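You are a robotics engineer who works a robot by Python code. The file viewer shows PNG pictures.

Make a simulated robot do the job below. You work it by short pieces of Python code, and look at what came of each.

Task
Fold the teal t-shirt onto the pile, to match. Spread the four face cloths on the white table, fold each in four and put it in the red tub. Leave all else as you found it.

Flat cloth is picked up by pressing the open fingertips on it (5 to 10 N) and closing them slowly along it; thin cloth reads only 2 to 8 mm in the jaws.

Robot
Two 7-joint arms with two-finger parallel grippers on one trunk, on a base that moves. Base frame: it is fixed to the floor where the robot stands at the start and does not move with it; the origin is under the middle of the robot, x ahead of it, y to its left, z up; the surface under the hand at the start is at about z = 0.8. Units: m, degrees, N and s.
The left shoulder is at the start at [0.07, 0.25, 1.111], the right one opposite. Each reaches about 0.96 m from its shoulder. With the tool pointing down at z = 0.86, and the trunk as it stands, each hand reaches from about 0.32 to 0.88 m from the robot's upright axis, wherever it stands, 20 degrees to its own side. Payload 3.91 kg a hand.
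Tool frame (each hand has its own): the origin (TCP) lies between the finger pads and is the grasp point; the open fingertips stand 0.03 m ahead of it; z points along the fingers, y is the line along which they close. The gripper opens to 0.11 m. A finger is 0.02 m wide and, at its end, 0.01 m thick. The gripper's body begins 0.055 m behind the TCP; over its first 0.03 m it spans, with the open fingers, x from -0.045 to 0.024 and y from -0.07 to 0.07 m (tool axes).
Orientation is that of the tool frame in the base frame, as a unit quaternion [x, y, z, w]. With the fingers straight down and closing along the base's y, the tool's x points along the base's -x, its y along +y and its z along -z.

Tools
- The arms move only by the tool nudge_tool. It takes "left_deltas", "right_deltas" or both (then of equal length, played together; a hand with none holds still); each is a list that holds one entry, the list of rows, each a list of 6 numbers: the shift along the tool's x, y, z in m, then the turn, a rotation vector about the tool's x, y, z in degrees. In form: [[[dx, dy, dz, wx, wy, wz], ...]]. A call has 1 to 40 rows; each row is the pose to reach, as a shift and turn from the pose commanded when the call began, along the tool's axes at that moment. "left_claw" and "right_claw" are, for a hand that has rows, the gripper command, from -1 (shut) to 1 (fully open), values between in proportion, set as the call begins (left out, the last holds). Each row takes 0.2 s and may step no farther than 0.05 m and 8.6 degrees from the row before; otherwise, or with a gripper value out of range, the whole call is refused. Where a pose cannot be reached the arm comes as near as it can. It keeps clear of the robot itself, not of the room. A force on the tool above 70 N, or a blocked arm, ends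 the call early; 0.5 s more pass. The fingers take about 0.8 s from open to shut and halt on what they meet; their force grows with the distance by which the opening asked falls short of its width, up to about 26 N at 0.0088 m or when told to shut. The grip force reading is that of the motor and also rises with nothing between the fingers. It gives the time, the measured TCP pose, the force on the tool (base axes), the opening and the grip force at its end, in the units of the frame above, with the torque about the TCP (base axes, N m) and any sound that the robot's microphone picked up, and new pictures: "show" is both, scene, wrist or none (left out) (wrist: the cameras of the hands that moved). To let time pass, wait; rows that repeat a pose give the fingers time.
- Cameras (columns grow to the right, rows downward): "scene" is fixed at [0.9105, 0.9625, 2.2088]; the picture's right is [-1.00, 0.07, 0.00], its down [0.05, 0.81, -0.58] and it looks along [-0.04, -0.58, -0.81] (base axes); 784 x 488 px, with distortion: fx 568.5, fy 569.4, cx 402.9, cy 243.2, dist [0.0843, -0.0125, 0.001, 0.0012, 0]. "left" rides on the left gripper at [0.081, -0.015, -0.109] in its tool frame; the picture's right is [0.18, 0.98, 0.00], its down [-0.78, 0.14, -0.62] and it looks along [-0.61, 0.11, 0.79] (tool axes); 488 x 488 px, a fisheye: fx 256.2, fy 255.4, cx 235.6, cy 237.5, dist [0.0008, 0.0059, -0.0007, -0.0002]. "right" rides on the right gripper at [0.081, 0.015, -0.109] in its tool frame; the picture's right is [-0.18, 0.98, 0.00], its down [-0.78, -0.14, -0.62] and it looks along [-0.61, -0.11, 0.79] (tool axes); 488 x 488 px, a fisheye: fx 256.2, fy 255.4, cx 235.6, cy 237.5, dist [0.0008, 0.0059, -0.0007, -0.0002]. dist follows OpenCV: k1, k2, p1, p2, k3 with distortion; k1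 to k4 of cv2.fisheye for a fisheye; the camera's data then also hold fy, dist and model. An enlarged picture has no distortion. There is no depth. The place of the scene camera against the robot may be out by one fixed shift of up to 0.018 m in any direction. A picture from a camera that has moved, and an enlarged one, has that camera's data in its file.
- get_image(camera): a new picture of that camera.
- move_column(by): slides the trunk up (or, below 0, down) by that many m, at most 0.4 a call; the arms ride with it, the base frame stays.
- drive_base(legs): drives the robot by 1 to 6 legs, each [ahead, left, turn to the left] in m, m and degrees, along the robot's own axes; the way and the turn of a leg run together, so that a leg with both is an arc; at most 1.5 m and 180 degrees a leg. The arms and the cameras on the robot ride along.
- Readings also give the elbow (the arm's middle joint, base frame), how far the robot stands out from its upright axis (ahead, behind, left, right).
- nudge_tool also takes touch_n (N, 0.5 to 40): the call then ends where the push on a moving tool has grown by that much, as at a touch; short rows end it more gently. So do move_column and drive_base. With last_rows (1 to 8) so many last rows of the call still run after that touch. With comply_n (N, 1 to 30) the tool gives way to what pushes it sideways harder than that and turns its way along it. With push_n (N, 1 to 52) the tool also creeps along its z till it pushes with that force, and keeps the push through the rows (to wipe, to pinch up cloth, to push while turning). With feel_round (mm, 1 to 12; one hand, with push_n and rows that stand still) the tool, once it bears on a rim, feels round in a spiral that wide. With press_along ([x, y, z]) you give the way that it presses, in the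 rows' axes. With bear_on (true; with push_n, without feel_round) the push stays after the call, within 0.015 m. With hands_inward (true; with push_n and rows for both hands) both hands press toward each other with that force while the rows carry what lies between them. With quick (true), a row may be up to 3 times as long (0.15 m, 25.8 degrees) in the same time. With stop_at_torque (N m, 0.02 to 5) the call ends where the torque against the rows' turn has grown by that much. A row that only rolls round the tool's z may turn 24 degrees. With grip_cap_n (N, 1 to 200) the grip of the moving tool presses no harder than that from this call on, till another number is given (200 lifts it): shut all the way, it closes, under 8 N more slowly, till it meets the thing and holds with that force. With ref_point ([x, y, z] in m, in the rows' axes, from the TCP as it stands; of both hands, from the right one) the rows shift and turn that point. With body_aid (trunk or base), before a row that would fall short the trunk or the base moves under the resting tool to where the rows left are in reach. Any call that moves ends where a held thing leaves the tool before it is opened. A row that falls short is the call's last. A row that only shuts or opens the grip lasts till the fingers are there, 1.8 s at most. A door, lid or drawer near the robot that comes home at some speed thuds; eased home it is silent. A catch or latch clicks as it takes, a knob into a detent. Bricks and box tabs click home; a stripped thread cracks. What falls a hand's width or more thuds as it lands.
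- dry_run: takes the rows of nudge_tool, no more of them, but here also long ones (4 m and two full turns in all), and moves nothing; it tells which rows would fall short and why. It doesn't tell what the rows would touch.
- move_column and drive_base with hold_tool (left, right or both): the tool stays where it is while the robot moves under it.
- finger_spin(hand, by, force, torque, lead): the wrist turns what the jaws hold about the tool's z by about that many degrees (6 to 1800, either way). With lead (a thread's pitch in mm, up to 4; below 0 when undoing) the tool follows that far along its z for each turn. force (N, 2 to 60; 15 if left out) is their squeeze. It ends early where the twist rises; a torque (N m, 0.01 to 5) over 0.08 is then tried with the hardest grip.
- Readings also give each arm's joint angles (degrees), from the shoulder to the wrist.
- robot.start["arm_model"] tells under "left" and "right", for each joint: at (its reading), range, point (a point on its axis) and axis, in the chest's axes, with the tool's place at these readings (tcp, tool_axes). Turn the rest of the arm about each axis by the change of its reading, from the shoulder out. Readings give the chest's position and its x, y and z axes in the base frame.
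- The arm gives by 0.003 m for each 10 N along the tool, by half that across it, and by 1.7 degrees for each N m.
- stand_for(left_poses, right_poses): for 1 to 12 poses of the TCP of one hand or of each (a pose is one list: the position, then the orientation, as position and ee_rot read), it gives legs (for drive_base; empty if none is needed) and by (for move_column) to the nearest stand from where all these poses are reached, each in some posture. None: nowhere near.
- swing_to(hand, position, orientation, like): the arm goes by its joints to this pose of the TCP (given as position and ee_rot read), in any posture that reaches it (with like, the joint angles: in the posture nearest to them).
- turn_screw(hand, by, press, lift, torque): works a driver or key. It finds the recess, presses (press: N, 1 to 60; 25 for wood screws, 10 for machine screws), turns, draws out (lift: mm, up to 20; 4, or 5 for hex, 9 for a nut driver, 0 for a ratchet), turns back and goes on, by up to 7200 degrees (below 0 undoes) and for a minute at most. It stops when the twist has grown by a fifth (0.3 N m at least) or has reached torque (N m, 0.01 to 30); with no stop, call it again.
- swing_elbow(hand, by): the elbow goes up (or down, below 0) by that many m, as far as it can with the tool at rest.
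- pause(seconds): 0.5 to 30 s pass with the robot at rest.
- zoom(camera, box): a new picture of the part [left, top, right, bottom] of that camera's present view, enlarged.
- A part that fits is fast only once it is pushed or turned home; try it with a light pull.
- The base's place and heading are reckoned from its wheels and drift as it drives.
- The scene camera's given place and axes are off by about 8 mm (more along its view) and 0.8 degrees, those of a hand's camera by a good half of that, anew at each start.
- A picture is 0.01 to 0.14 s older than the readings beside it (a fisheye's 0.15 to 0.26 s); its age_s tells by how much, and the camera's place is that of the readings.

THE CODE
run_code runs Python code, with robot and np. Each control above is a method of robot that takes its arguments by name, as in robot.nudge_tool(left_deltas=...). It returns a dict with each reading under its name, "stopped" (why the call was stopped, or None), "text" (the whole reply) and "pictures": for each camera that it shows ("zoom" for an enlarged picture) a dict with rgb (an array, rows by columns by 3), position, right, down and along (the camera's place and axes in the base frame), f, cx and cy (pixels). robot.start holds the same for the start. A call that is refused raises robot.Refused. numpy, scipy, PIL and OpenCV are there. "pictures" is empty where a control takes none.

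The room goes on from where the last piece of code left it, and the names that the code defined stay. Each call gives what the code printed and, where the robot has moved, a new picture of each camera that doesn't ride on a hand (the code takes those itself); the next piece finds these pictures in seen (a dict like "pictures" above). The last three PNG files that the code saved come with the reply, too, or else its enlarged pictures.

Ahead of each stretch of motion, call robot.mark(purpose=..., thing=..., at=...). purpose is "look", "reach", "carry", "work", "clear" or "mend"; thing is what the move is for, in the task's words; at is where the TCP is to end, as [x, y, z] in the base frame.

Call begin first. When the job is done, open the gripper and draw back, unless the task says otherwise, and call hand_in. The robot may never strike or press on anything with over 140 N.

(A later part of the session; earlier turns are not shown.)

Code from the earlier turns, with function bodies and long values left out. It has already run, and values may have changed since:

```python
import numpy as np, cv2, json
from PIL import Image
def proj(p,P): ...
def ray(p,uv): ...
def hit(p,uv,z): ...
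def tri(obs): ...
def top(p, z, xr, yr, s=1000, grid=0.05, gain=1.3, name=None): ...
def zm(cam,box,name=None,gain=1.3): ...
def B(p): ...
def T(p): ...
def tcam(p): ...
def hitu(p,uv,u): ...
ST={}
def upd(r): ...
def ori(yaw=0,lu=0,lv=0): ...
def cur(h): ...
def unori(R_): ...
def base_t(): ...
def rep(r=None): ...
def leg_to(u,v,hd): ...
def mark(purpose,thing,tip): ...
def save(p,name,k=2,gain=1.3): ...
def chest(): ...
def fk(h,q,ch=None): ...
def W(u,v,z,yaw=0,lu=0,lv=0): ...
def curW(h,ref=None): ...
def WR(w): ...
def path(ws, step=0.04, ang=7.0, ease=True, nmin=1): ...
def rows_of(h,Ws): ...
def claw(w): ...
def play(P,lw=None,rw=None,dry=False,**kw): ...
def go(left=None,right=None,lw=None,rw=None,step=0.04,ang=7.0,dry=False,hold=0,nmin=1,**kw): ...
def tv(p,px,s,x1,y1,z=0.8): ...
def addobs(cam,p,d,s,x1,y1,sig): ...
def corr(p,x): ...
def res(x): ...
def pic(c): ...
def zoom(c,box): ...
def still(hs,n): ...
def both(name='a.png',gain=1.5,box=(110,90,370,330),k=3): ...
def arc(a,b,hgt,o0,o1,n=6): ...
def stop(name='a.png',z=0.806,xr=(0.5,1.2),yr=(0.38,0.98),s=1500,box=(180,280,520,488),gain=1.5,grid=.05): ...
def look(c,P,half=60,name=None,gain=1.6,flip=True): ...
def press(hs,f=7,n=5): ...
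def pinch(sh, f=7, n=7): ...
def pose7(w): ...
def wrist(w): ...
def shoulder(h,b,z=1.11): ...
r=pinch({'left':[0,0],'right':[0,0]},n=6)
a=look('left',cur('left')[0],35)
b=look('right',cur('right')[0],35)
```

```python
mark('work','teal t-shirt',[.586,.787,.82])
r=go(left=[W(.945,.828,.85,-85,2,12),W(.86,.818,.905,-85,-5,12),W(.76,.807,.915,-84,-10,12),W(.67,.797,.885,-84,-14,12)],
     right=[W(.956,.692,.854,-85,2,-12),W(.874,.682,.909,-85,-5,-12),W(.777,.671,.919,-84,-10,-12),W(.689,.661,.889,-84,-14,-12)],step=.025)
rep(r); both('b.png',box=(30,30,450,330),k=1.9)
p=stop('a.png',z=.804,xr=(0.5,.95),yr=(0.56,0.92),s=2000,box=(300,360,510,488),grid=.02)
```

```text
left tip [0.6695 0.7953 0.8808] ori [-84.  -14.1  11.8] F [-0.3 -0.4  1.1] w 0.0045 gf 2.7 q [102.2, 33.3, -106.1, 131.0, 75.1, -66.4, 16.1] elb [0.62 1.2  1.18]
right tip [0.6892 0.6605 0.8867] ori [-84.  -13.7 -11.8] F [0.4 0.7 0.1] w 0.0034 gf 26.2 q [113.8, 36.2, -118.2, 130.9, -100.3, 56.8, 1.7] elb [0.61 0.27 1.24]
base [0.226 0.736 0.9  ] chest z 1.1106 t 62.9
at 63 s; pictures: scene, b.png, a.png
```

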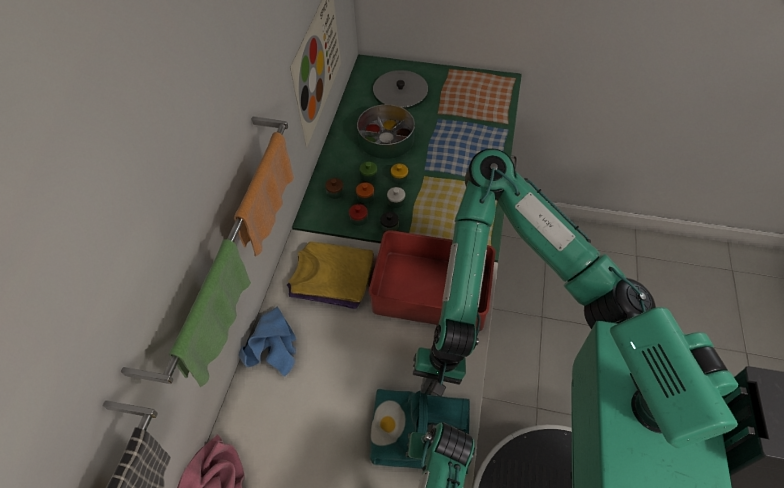

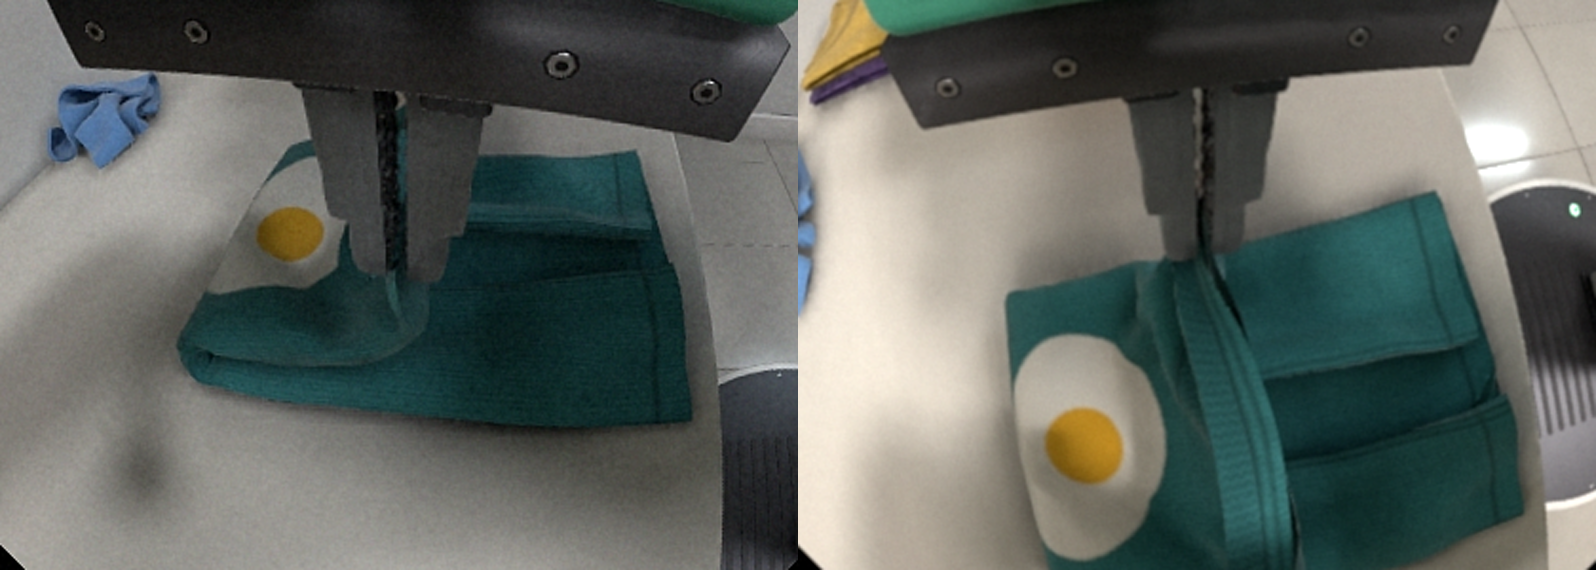

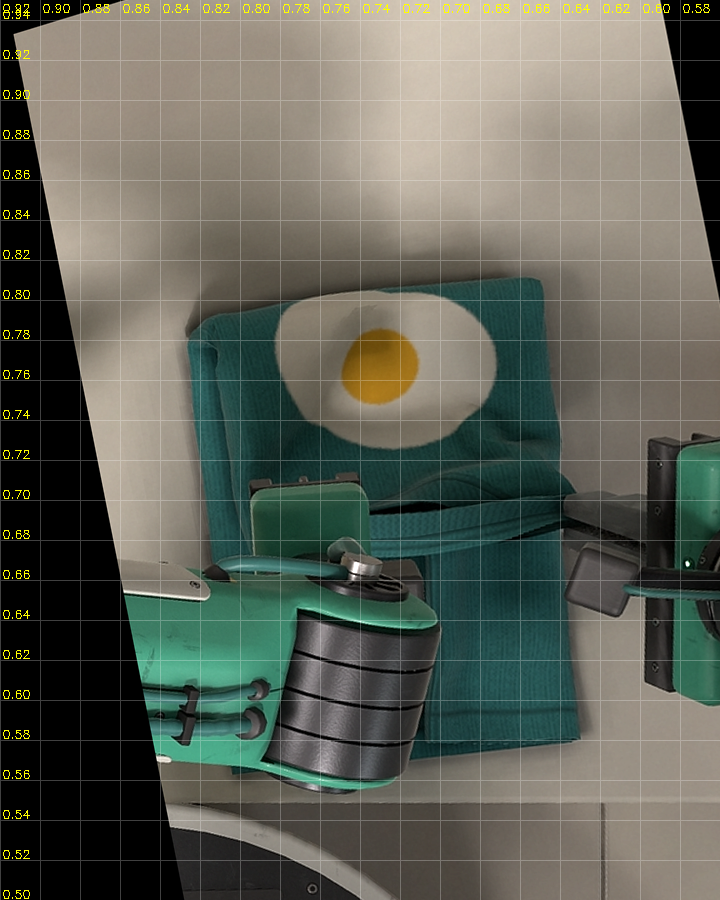

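```python
lw_=[W(.615,.791,.848,-84,-15,12),W(.586,.787,.822,-84,-15,12)]; rw_=[W(.635,.654,.852,-84,-15,-12),W(.605,.651,.826,-84,-15,-12)]
r=go(left=lw_,right=rw_,dry=True)
r=go(left=lw_,right=rw_,step=.02)
rep(r); both('b.png',box=(30,30,450,330),k=1.9)
a=top(pic('left'),0.808,(0.52,.82),(0.6,0.85),s=2700,gain=1.7,grid=.02);b=top(pic('right'),0.808,(0.52,.82),(0.60,.85),s=2700,gain=1.5,grid=.02)
Image.fromarray(np.hstack([a,b])).save('a.png')
```

```text
4 rows: every row is in reach
left tip [0.5873 0.7871 0.8219] ori [-83.9 -15.2  12.1] F [-0.5 -0.3  1.6] w 0.0045 gf 3.4 q [94.6, 28.0, -111.7, 141.1, 57.1, -70.4, 34.8] elb [0.65 1.17 1.13]
right tip [0.6052 0.6517 0.8247] ori [-83.8 -15.  -12.1] F [0.7 1.  0.8] w 0.0034 gf 25.9 q [105.5, 34.6, -123.1, 143.2, -123.1, 60.3, 22.3] elb [0.63 0.28 1.19]
base [0.226 0.736 0.9  ] chest z 1.1111 t 65.5
at 68 s; pictures: scene, b.png, a.png
```

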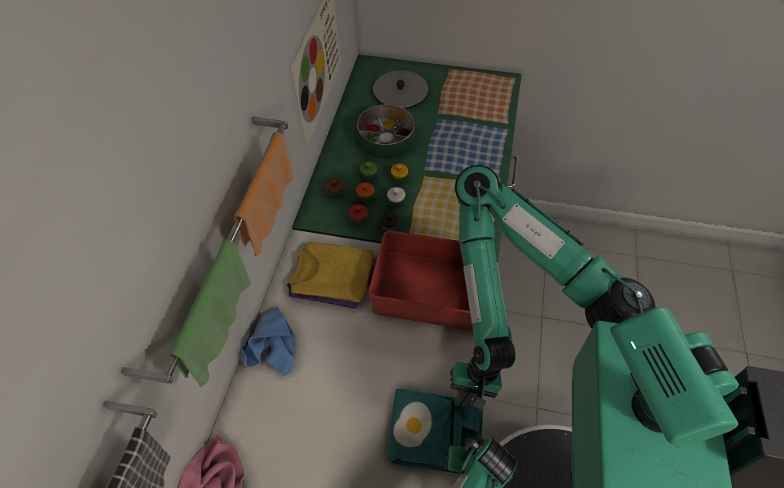

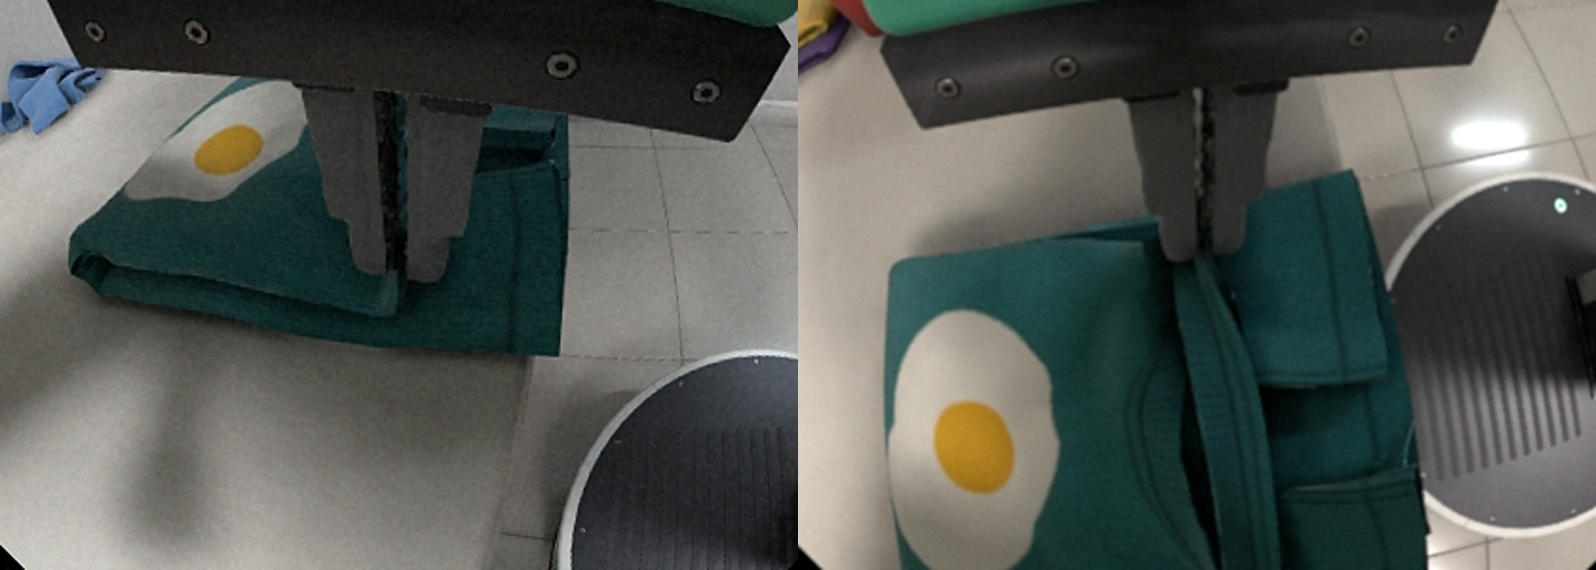

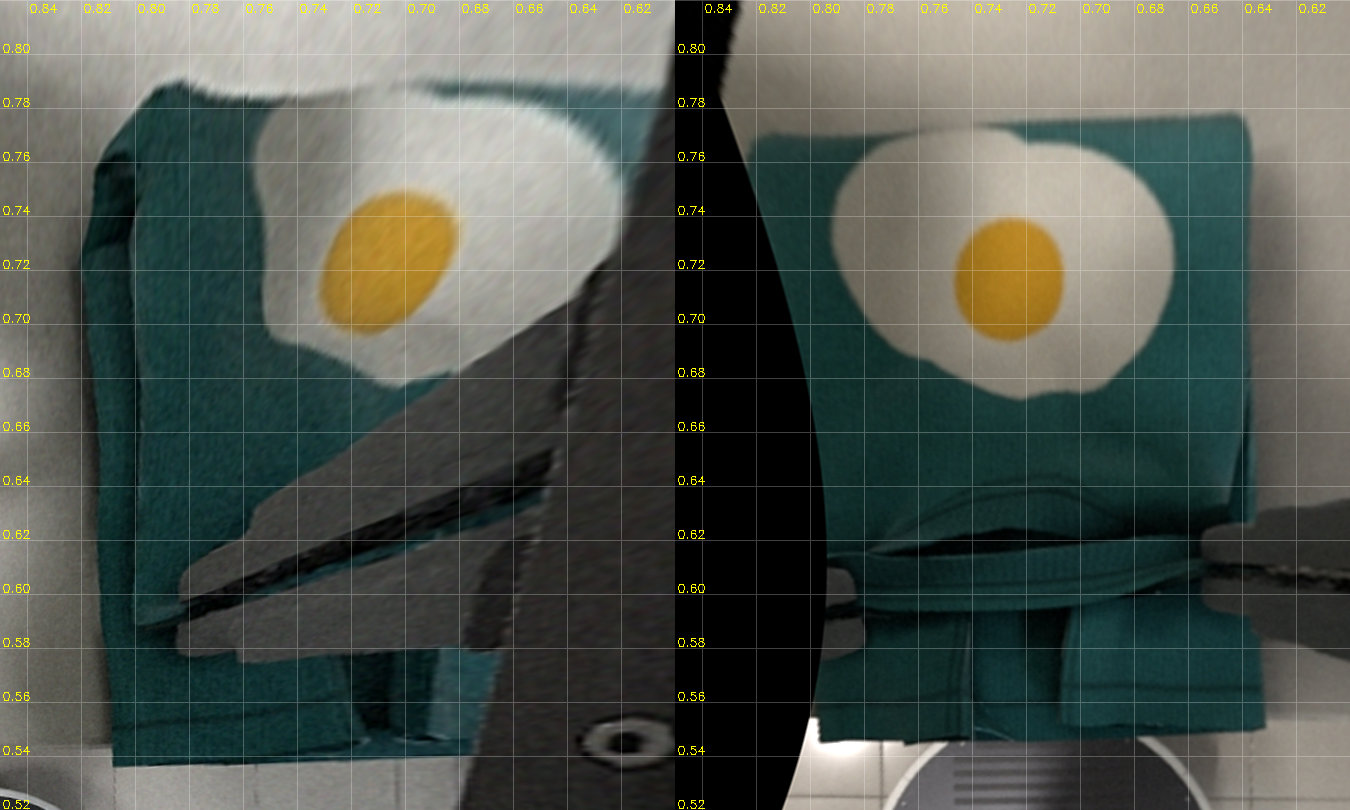

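```python
mark('mend','teal t-shirt',[.81,.80,1.0])
r=go(left=[W(.63,.791,.90,-84,-12,12),W(.72,.797,.975,-85,-6,12),W(.815,.803,1.0,-86,-4,12)],
     right=[W(.645,.655,.902,-84,-12,-12),W(.733,.661,.977,-85,-6,-12),W(.825,.667,1.0,-86,-4,-12)],step=.03)
rep(r); both('b.png',box=(10,0,470,330),k=1.7)
p=stop('a.png',z=.804,xr=(0.5,.95),yr=(0.56,0.92),s=2000,box=(300,330,520,488),grid=.02)
```

```text
left tip [0.8152 0.803  0.9989] ori [-86.1  -3.8  12.1] F [-0.4 -0.6  0.3] w 0.0042 gf 2.9 q [107.0, 30.0, -96.6, 98.0, 106.0, -77.3, -20.4] elb [0.63 1.18 1.21]
right tip [0.8253 0.6661 1.0001] ori [-85.8  -4.  -12. ] F [-0.2  0.7 -0.2] w 0.0034 gf 26.1 q [116.0, 31.9, -108.9, 98.7, -67.2, 70.1, -31.3] elb [0.62 0.3  1.26]
base [0.226 0.736 0.9  ] chest z 1.1098 t 71.1
at 72 s; pictures: scene, b.png, a.png
```

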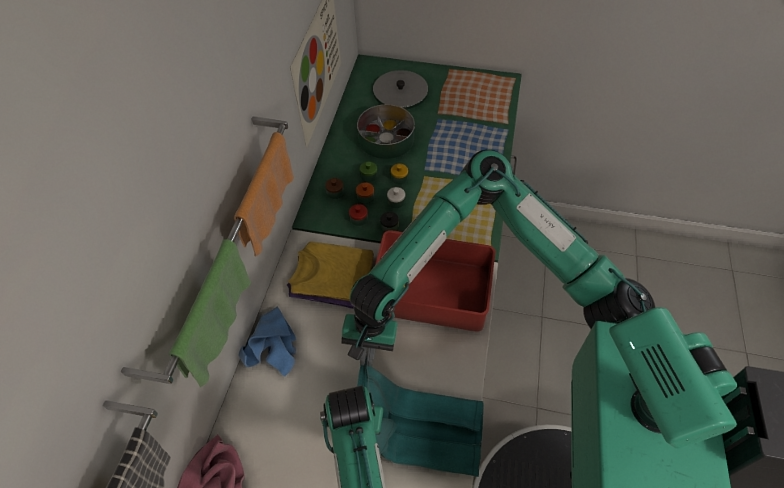

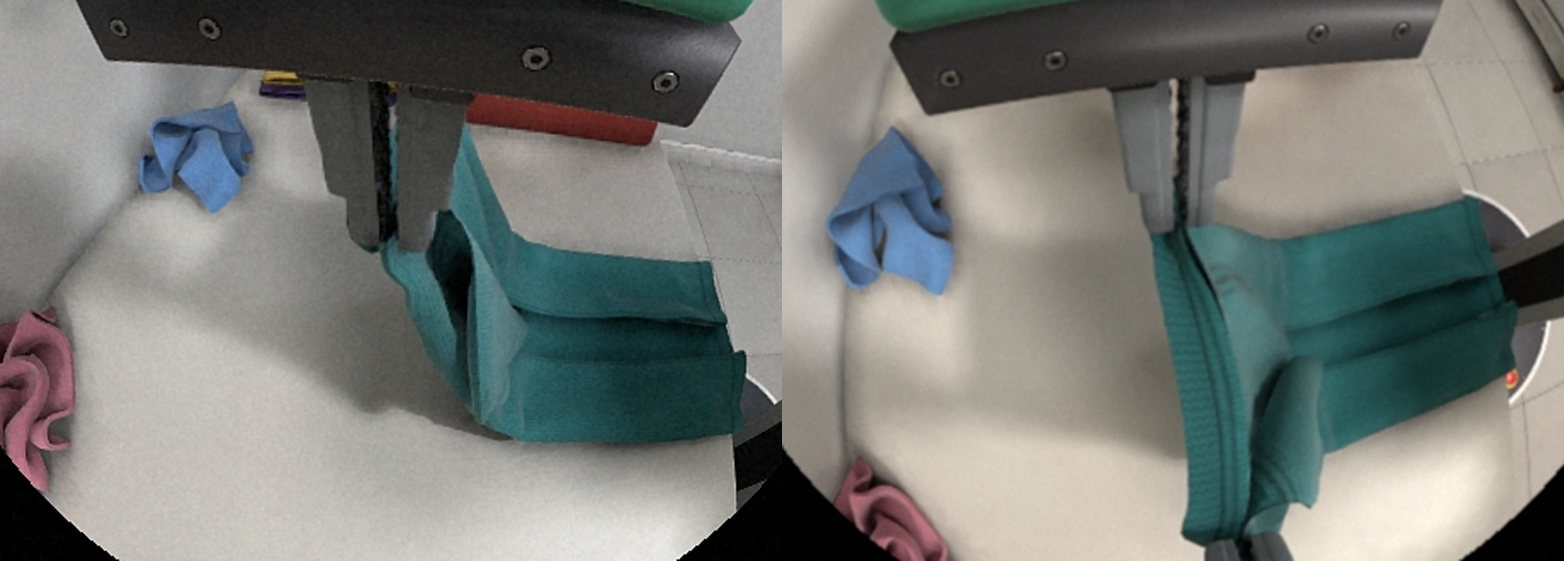

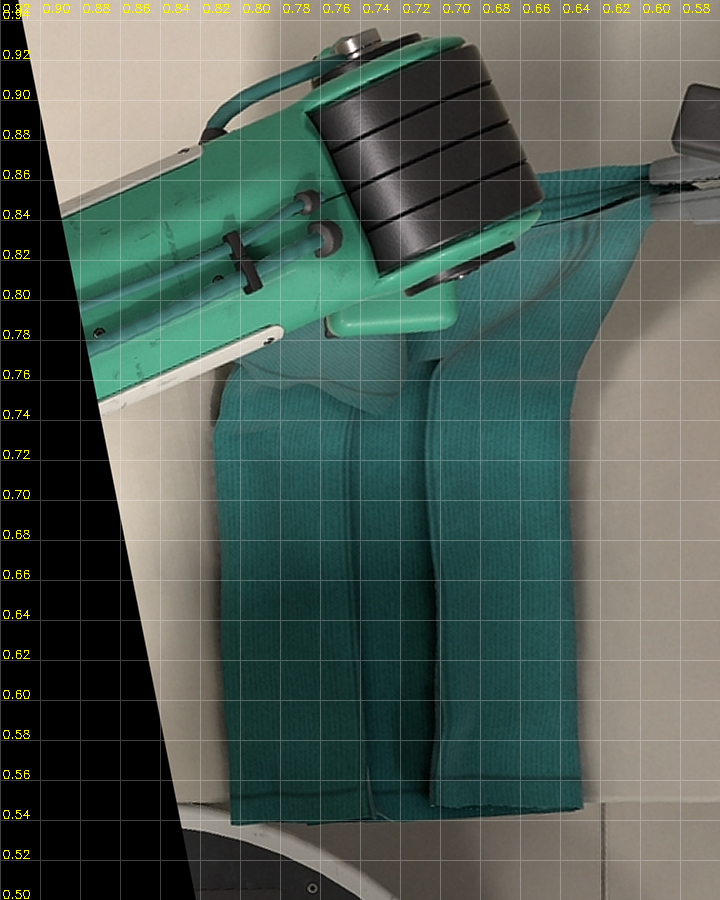

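```python
r=go(left=[W(.94,.80,1.0,-88,-6,12)],right=[W(.945,.664,1.0,-88,-6,-12)],step=.03)
rep(r); both('b.png',box=(10,0,470,330),k=1.7)
p=stop('a.png',z=.804,xr=(0.5,.95),yr=(0.56,0.92),s=2000,box=(300,330,520,488),grid=.02)
```

```text
left tip [0.9396 0.8009 1.0006] ori [-87.9  -6.   11.7] F [-0.5 -0.9  0.3] w 0.0042 gf 2.9 q [103.0, 20.2, -95.4, 71.9, 104.5, -80.0, -37.9] elb [0.66 1.12 1.2 ]
right tip [0.9443 0.6635 1.0005] ori [-88.4  -6.2 -12. ] F [ 0.1  0.3 -0.3] w 0.0034 gf 26.4 q [110.3, 23.7, -107.9, 74.5, -66.3, 73.0, -43.8] elb [0.66 0.35 1.24]
base [0.226 0.736 0.9  ] chest z 1.111 t 73.2
at 74 s; pictures: scene, b.png, a.png
```

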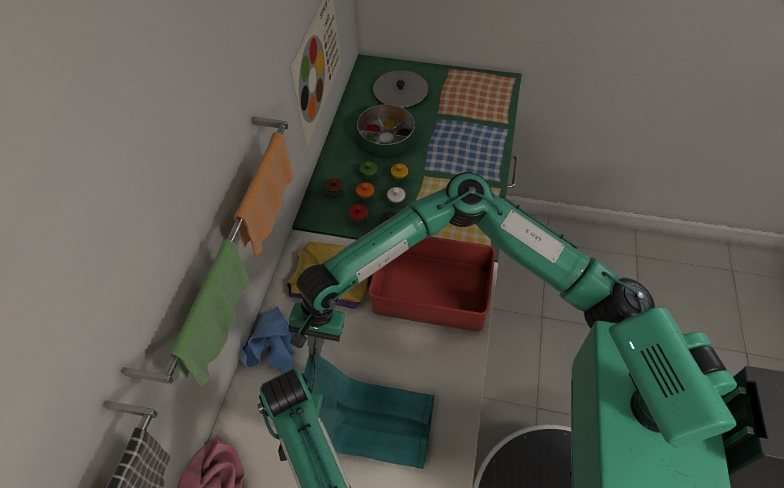

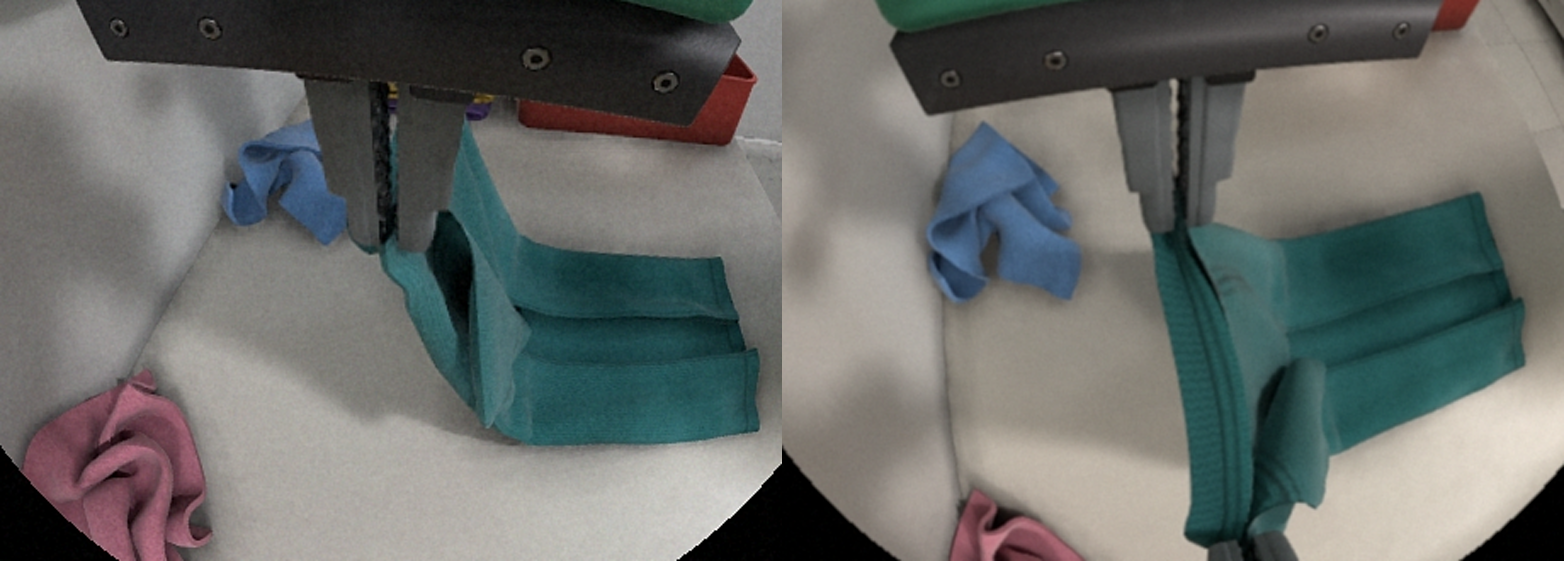

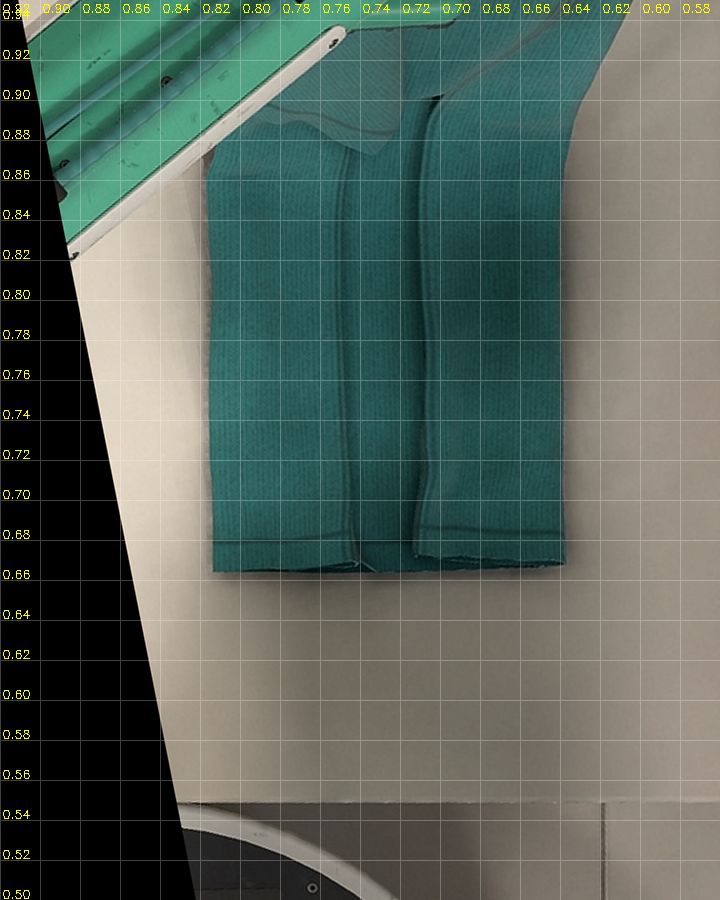

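```python
mark('work','teal t-shirt',[.687,.794,.822])
pts=[(.865,1.004,-8),(.778,.976,-14),(.715,.913,-20),(.693,.865,-24)]
r=go(left=[W(u,.795,z,-90,l,12) for u,z,l in pts],right=[W(u+.004,.659,z+.003,-90,l,-12) for u,z,l in pts],step=.025)
rep(r); both('b.png',box=(30,30,450,330),k=1.9)
a=top(pic('left'),0.806,(0.6,.9),(0.6,0.85),s=2700,gain=1.7,grid=.02);b=top(pic('right'),0.806,(0.6,.9),(0.60,.85),s=2700,gain=1.5,grid=.02)
Image.fromarray(np.hstack([a,b])).save('a.png')
```

```text
left tip [0.693  0.7946 0.8647] ori [-90.  -23.9  12. ] F [-0.9 -0.   1.3] w 0.0042 gf 3.0 q [100.1, 32.4, -109.2, 132.4, 59.3, -67.3, 16.9] elb [0.63 1.19 1.16]
right tip [0.697  0.659  0.8682] ori [-89.7 -23.7 -12.3] F [0.5 0.6 0.4] w 0.0034 gf 26.0 q [112.8, 34.6, -122.7, 135.0, -119.8, 57.2, 21.2] elb [0.62 0.28 1.23]
base [0.226 0.736 0.9  ] chest z 1.1101 t 77.2
at 78 s; pictures: scene, b.png, a.png
```

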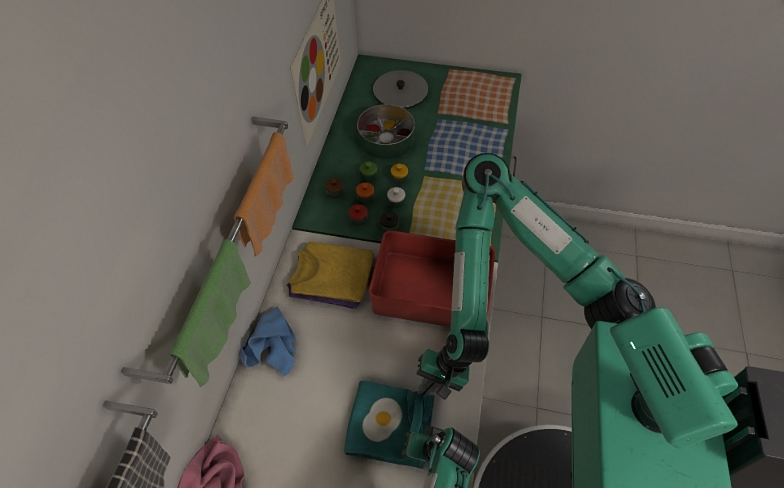

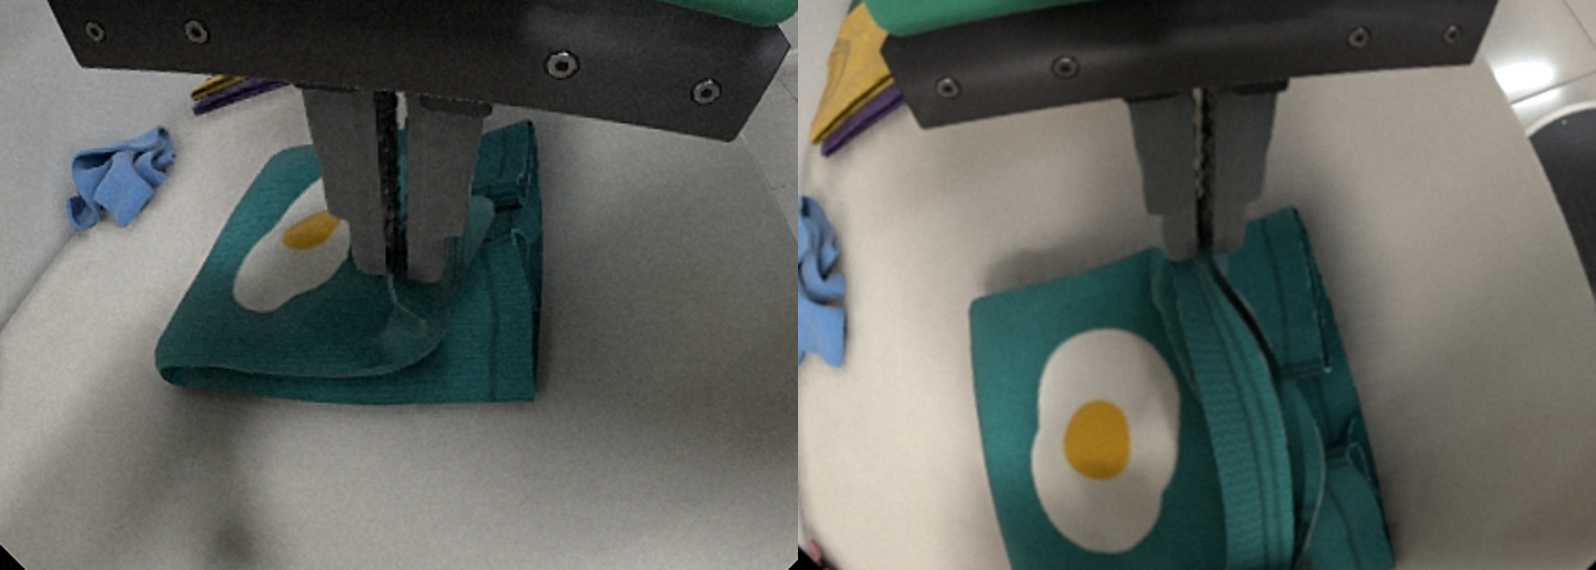

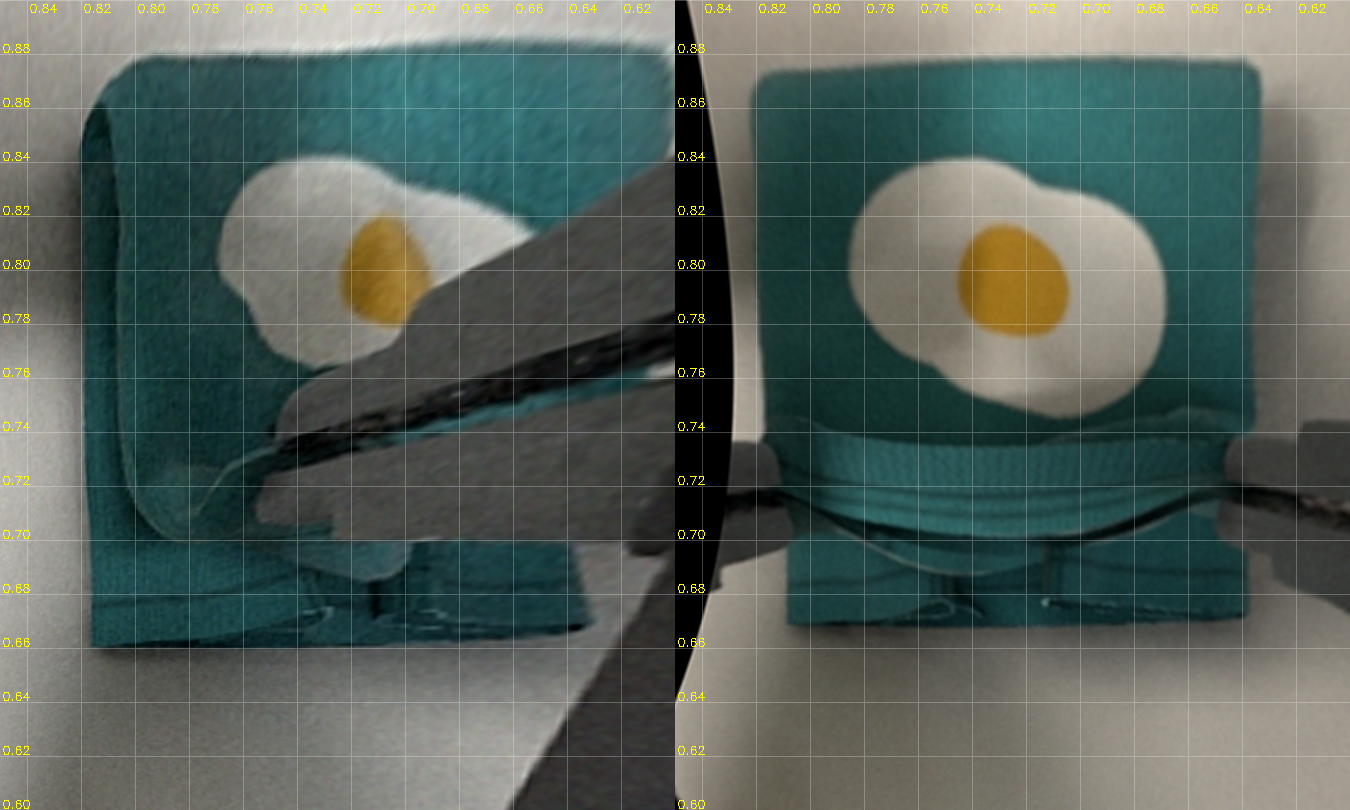

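```python
r=go(left=[W(.682,.795,.84,-90,-24,12),W(.677,.795,.820,-90,-22,12)],right=[W(.686,.659,.843,-90,-24,-12),W(.681,.659,.824,-90,-22,-12)],step=.02)
rep(r); both('b.png',box=(30,30,450,330),k=1.9)
a=top(pic('left'),0.808,(0.6,.9),(0.6,0.85),s=2700,gain=1.7,grid=.02);b=top(pic('right'),0.808,(0.6,.9),(0.60,.85),s=2700,gain=1.5,grid=.02)
Image.fromarray(np.hstack([a,b])).save('a.png')
```

```text
left tip [0.6771 0.795  0.8193] ori [-90.  -22.1  11.9] F [-1.  -0.2  2. ] w 0.0045 gf 3.6 q [95.3, 31.4, -112.6, 132.2, 53.6, -66.4, 19.6] elb [0.63 1.19 1.14]
right tip [0.6816 0.658  0.8237] ori [-90.3 -22.1 -11.8] F [0.4 0.7 0.9] w 0.0034 gf 25.9 q [106.9, 33.2, -125.0, 135.1, -127.0, 57.8, 25.8] elb [0.64 0.29 1.2 ]
base [0.226 0.736 0.9  ] chest z 1.111 t 79.7
at 80 s; pictures: scene, b.png, a.png
```

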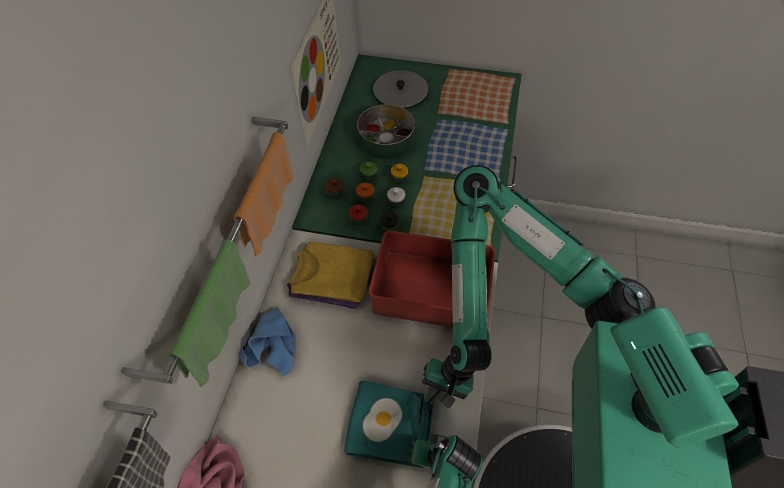

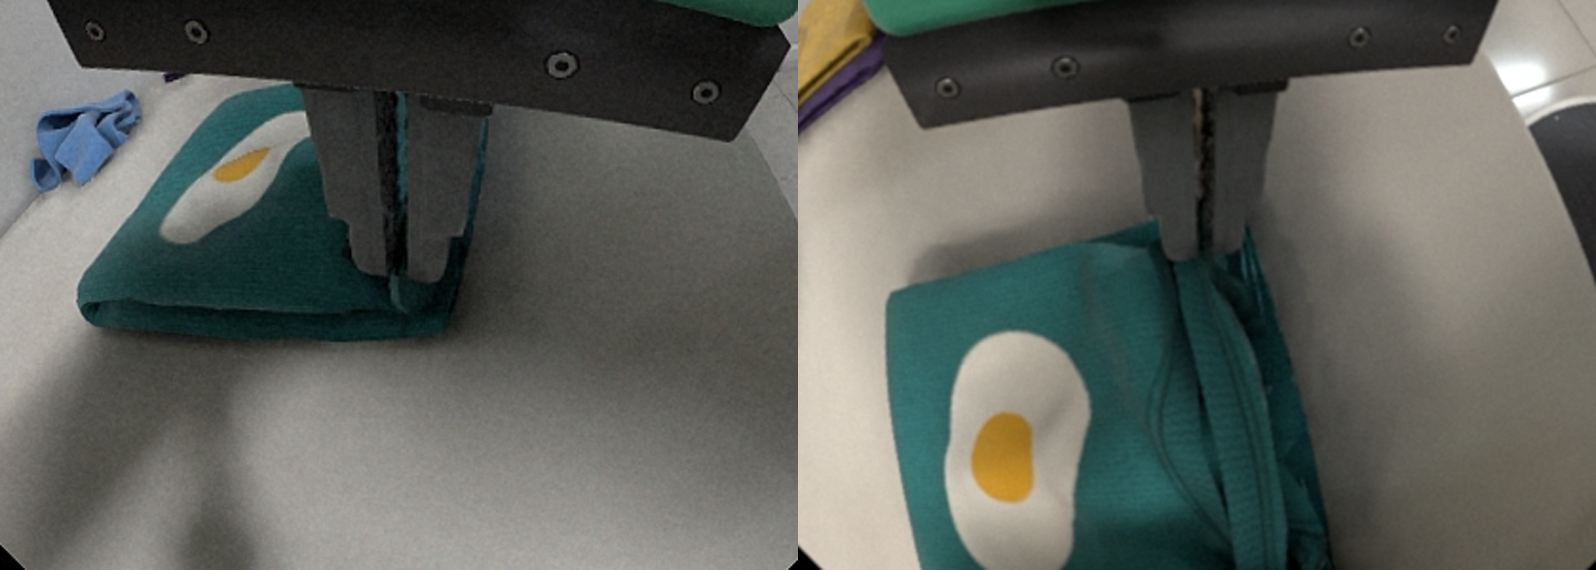

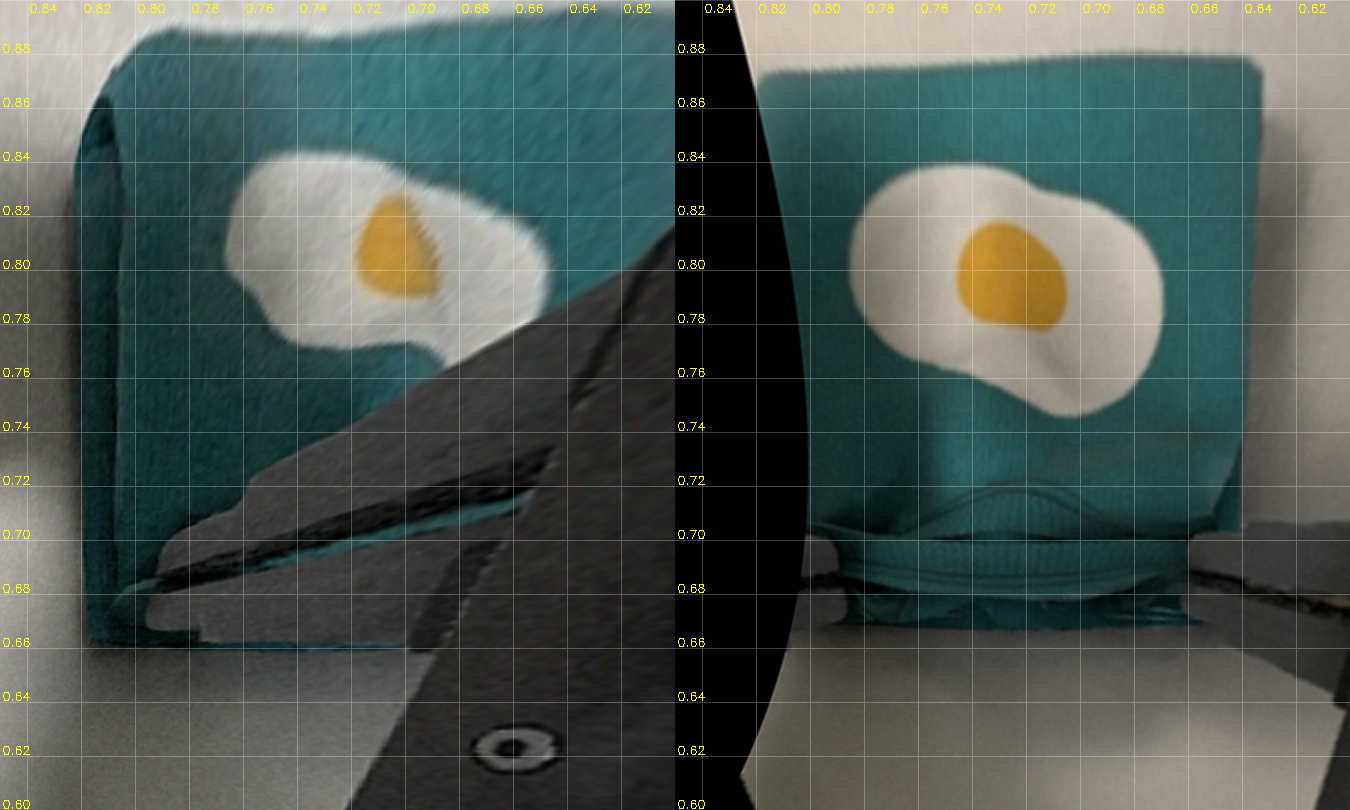

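```python
mark('clear','teal t-shirt',[.64,.80,.90])
P={h:[curW(h)+[0,0,.001*(i+1),0,3*(i+1),0] for i in range(3)] for h in('left','right')}
r=play(P,lw=.02,rw=.02); print(ST['left_grip_width'],ST['right_grip_width'])
r=go(left=[W(.662,.797,.816,-90,-3,12),W(.622,.797,.815,-90,-3,12),W(.615,.81,.86,-90,-3,12),W(.63,.84,.91,-80,-3,12)],right=[W(.666,.657,.820,-90,-3,-12),W(.626,.657,.819,-90,-3,-12),W(.62,.65,.865,-90,-3,-12),W(.64,.63,.91,-80,-3,-10)],step=.02)
rep(r); both('b.png',box=(30,30,450,330),k=1.9)
p=stop('a.png',z=.812,xr=(0.58,.92),yr=(0.58,0.88),s=2700,box=(320,360,470,488),grid=.02)
```

```text
0.0204 0.0204
left tip [0.6308 0.8405 0.9099] ori [-80.1  -2.9  12. ] F [-0.2 -0.4  0.3] w 0.0204 gf 0.1 q [106.7, 42.1, -104.7, 133.3, 94.0, -67.0, 8.2] elb [0.58 1.25 1.19]
right tip [0.6399 0.6299 0.9101] ori [-80.1  -3.1  -9.9] F [0.3 0.2 0. ] w 0.0204 gf 0.1 q [120.5, 40.4, -119.7, 133.7, -81.9, 58.3, -12.0] elb [0.58 0.25 1.26]
base [0.226 0.736 0.9  ] chest z 1.1094 t 83.4
at 83 s; pictures: scene, b.png, a.png
```

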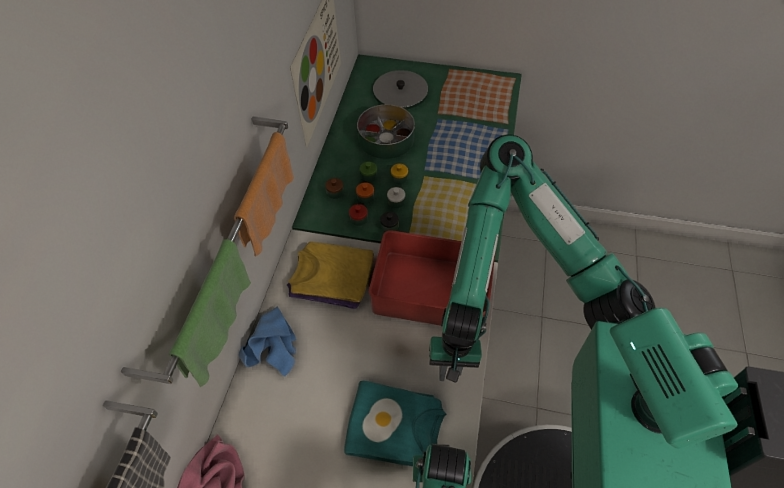

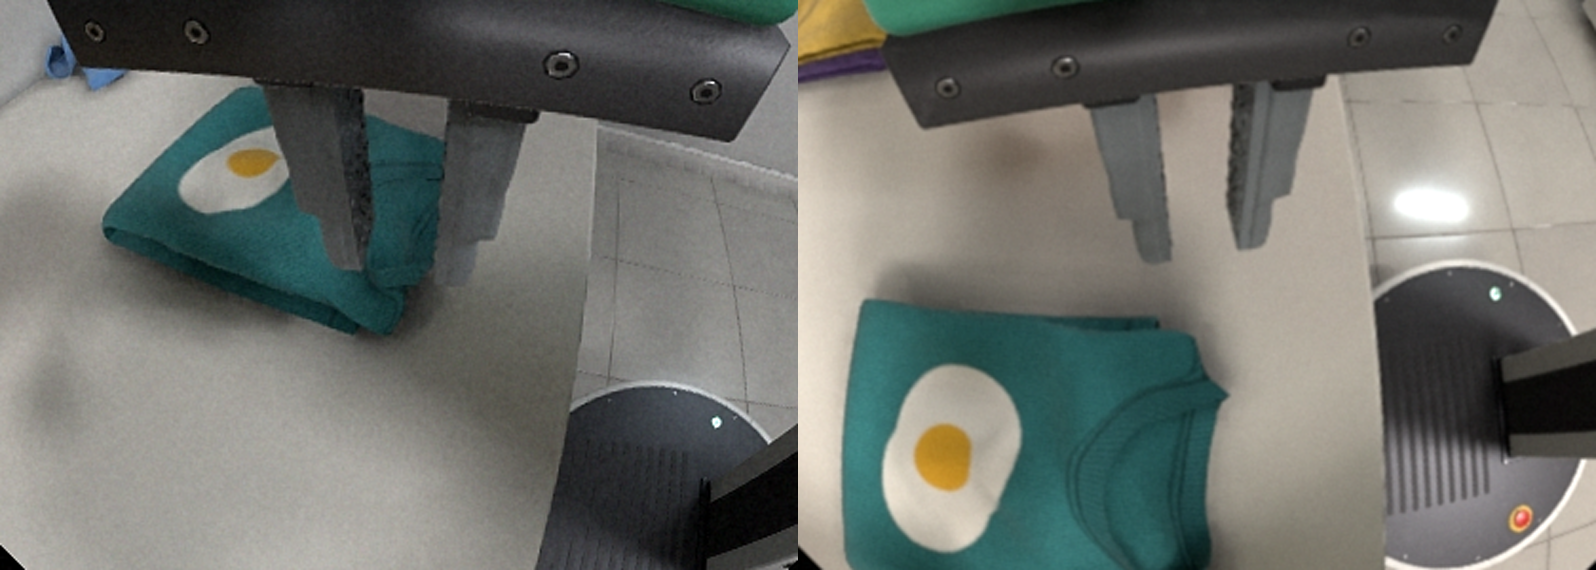

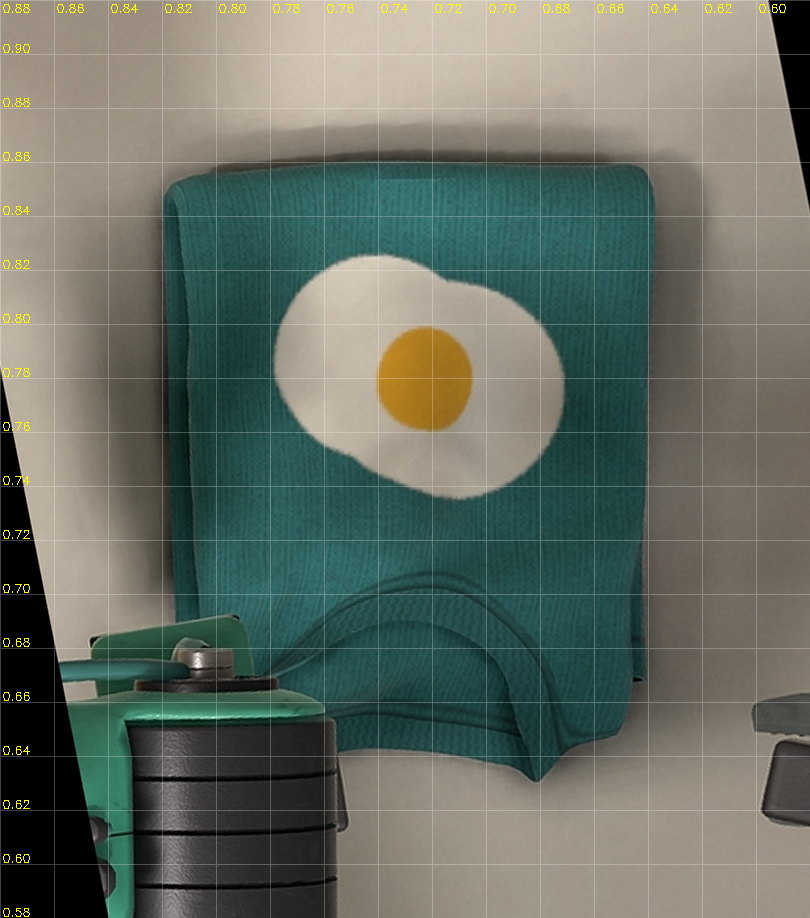

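```python
lwp=[W(.70,.93,.93,-85,0,12),W(.80,.99,.93,-90,0,12)]; rwp=[W(.70,.68,.90,-86,0,-4),W(.762,.728,.835,-90,0,0)]
r=go(left=lwp,right=rwp,dry=True)
mark('reach','teal t-shirt',[.762,.728,.81])
r=go(left=lwp,right=rwp,rw=.10,lw=.048)
r=go(right=[W(.762,.728,.817,-90)],step=.02)
r=press(['right'],f=4,n=5); rep(r)
w0=curW('right'); PT={'right':[w0+np.array([.03*s,-.003*s,0,-180*s,0,0]) for s in np.cumsum(np.r_[.4,.7,np.ones(22),.7,.4])/24.2]}
print(play(PT,dry=True)['text']); both('b.png',box=(30,30,450,330),k=1.9)
```

```text
7 rows: every row is in reach
left tip [0.7993 0.9893 0.93  ] ori [-89.7  -0.1  12.1] F [ 0.1 -0.1  0.2] w 0.0484 gf 0.0 q [104.4, 52.2, -103.4, 103.5, 105.9, -76.9, -42.3] elb [0.53 1.3  1.17]
right tip [0.762  0.7271 0.814 ] ori [-90.3   0.2  -0.1] F [-0.   0.4  2.6] w 0.0997 gf 0.0 q [106.5, 15.2, -121.6, 101.0, -77.8, 60.9, -10.3] elb [0.68 0.41 1.21]
base [0.226 0.736 0.9  ] chest z 1.11 t 89.3
right hand would fall short: row 26 (row 26: joint 7 at its end (1 is at the shoulder); short by 0.0 m and 21.0 degrees; another posture of the arm reaches the last pose; with body_aid the robot looks for a place from which the rows are in reach)
at 89 s; pictures: scene, b.png
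```

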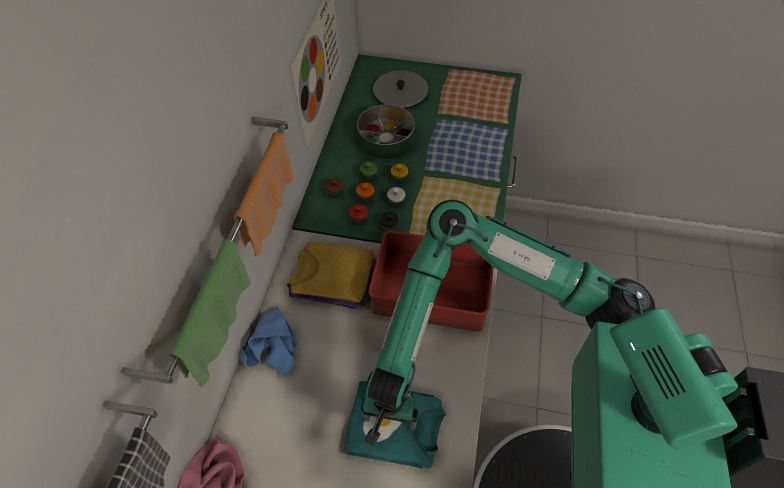

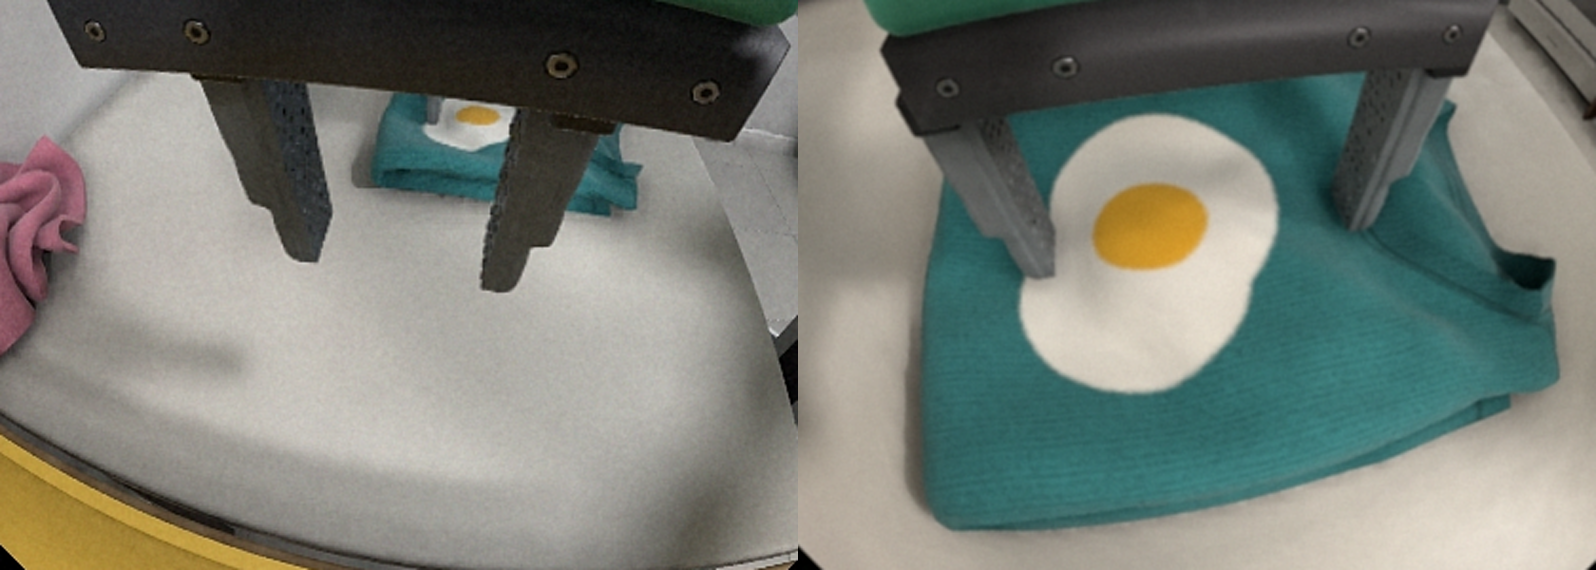

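```python
mark('work','teal t-shirt',[.80,.725,.812])
w0=curW('right'); PT={'right':[w0+np.array([.02*s,0,0,-90*s,0,0]) for s in np.cumsum(np.r_[.4,.7,np.ones(11)])/12.1]}
r=play(PT,push_n=4); rep(r); both('b.png',box=(30,30,450,330),k=1.9)
p=stop('a.png',z=.812,xr=(0.6,.95),yr=(0.55,0.9),s=2300,box=(290,350,470,488),grid=.02)
```

```text
left tip [0.7993 0.9894 0.93  ] ori [-89.7  -0.1  12.1] F [ 0.  -0.2  0.2] w 0.0484 gf 0.1 q [104.4, 52.2, -103.4, 103.5, 105.9, -76.9, -42.3] elb [0.53 1.3  1.17]
right tip [0.7819 0.7279 0.8122] ori [179.8   0.   -0.3] F [-0.8  0.4  3.1] w 0.0997 gf 0.1 q [109.7, 12.2, -126.9, 97.5, -72.1, 56.4, 75.0] elb [0.68 0.43 1.23]
base [0.226 0.736 0.9  ] chest z 1.11 t 92.6
at 94 s; pictures: scene, b.png, a.png
```

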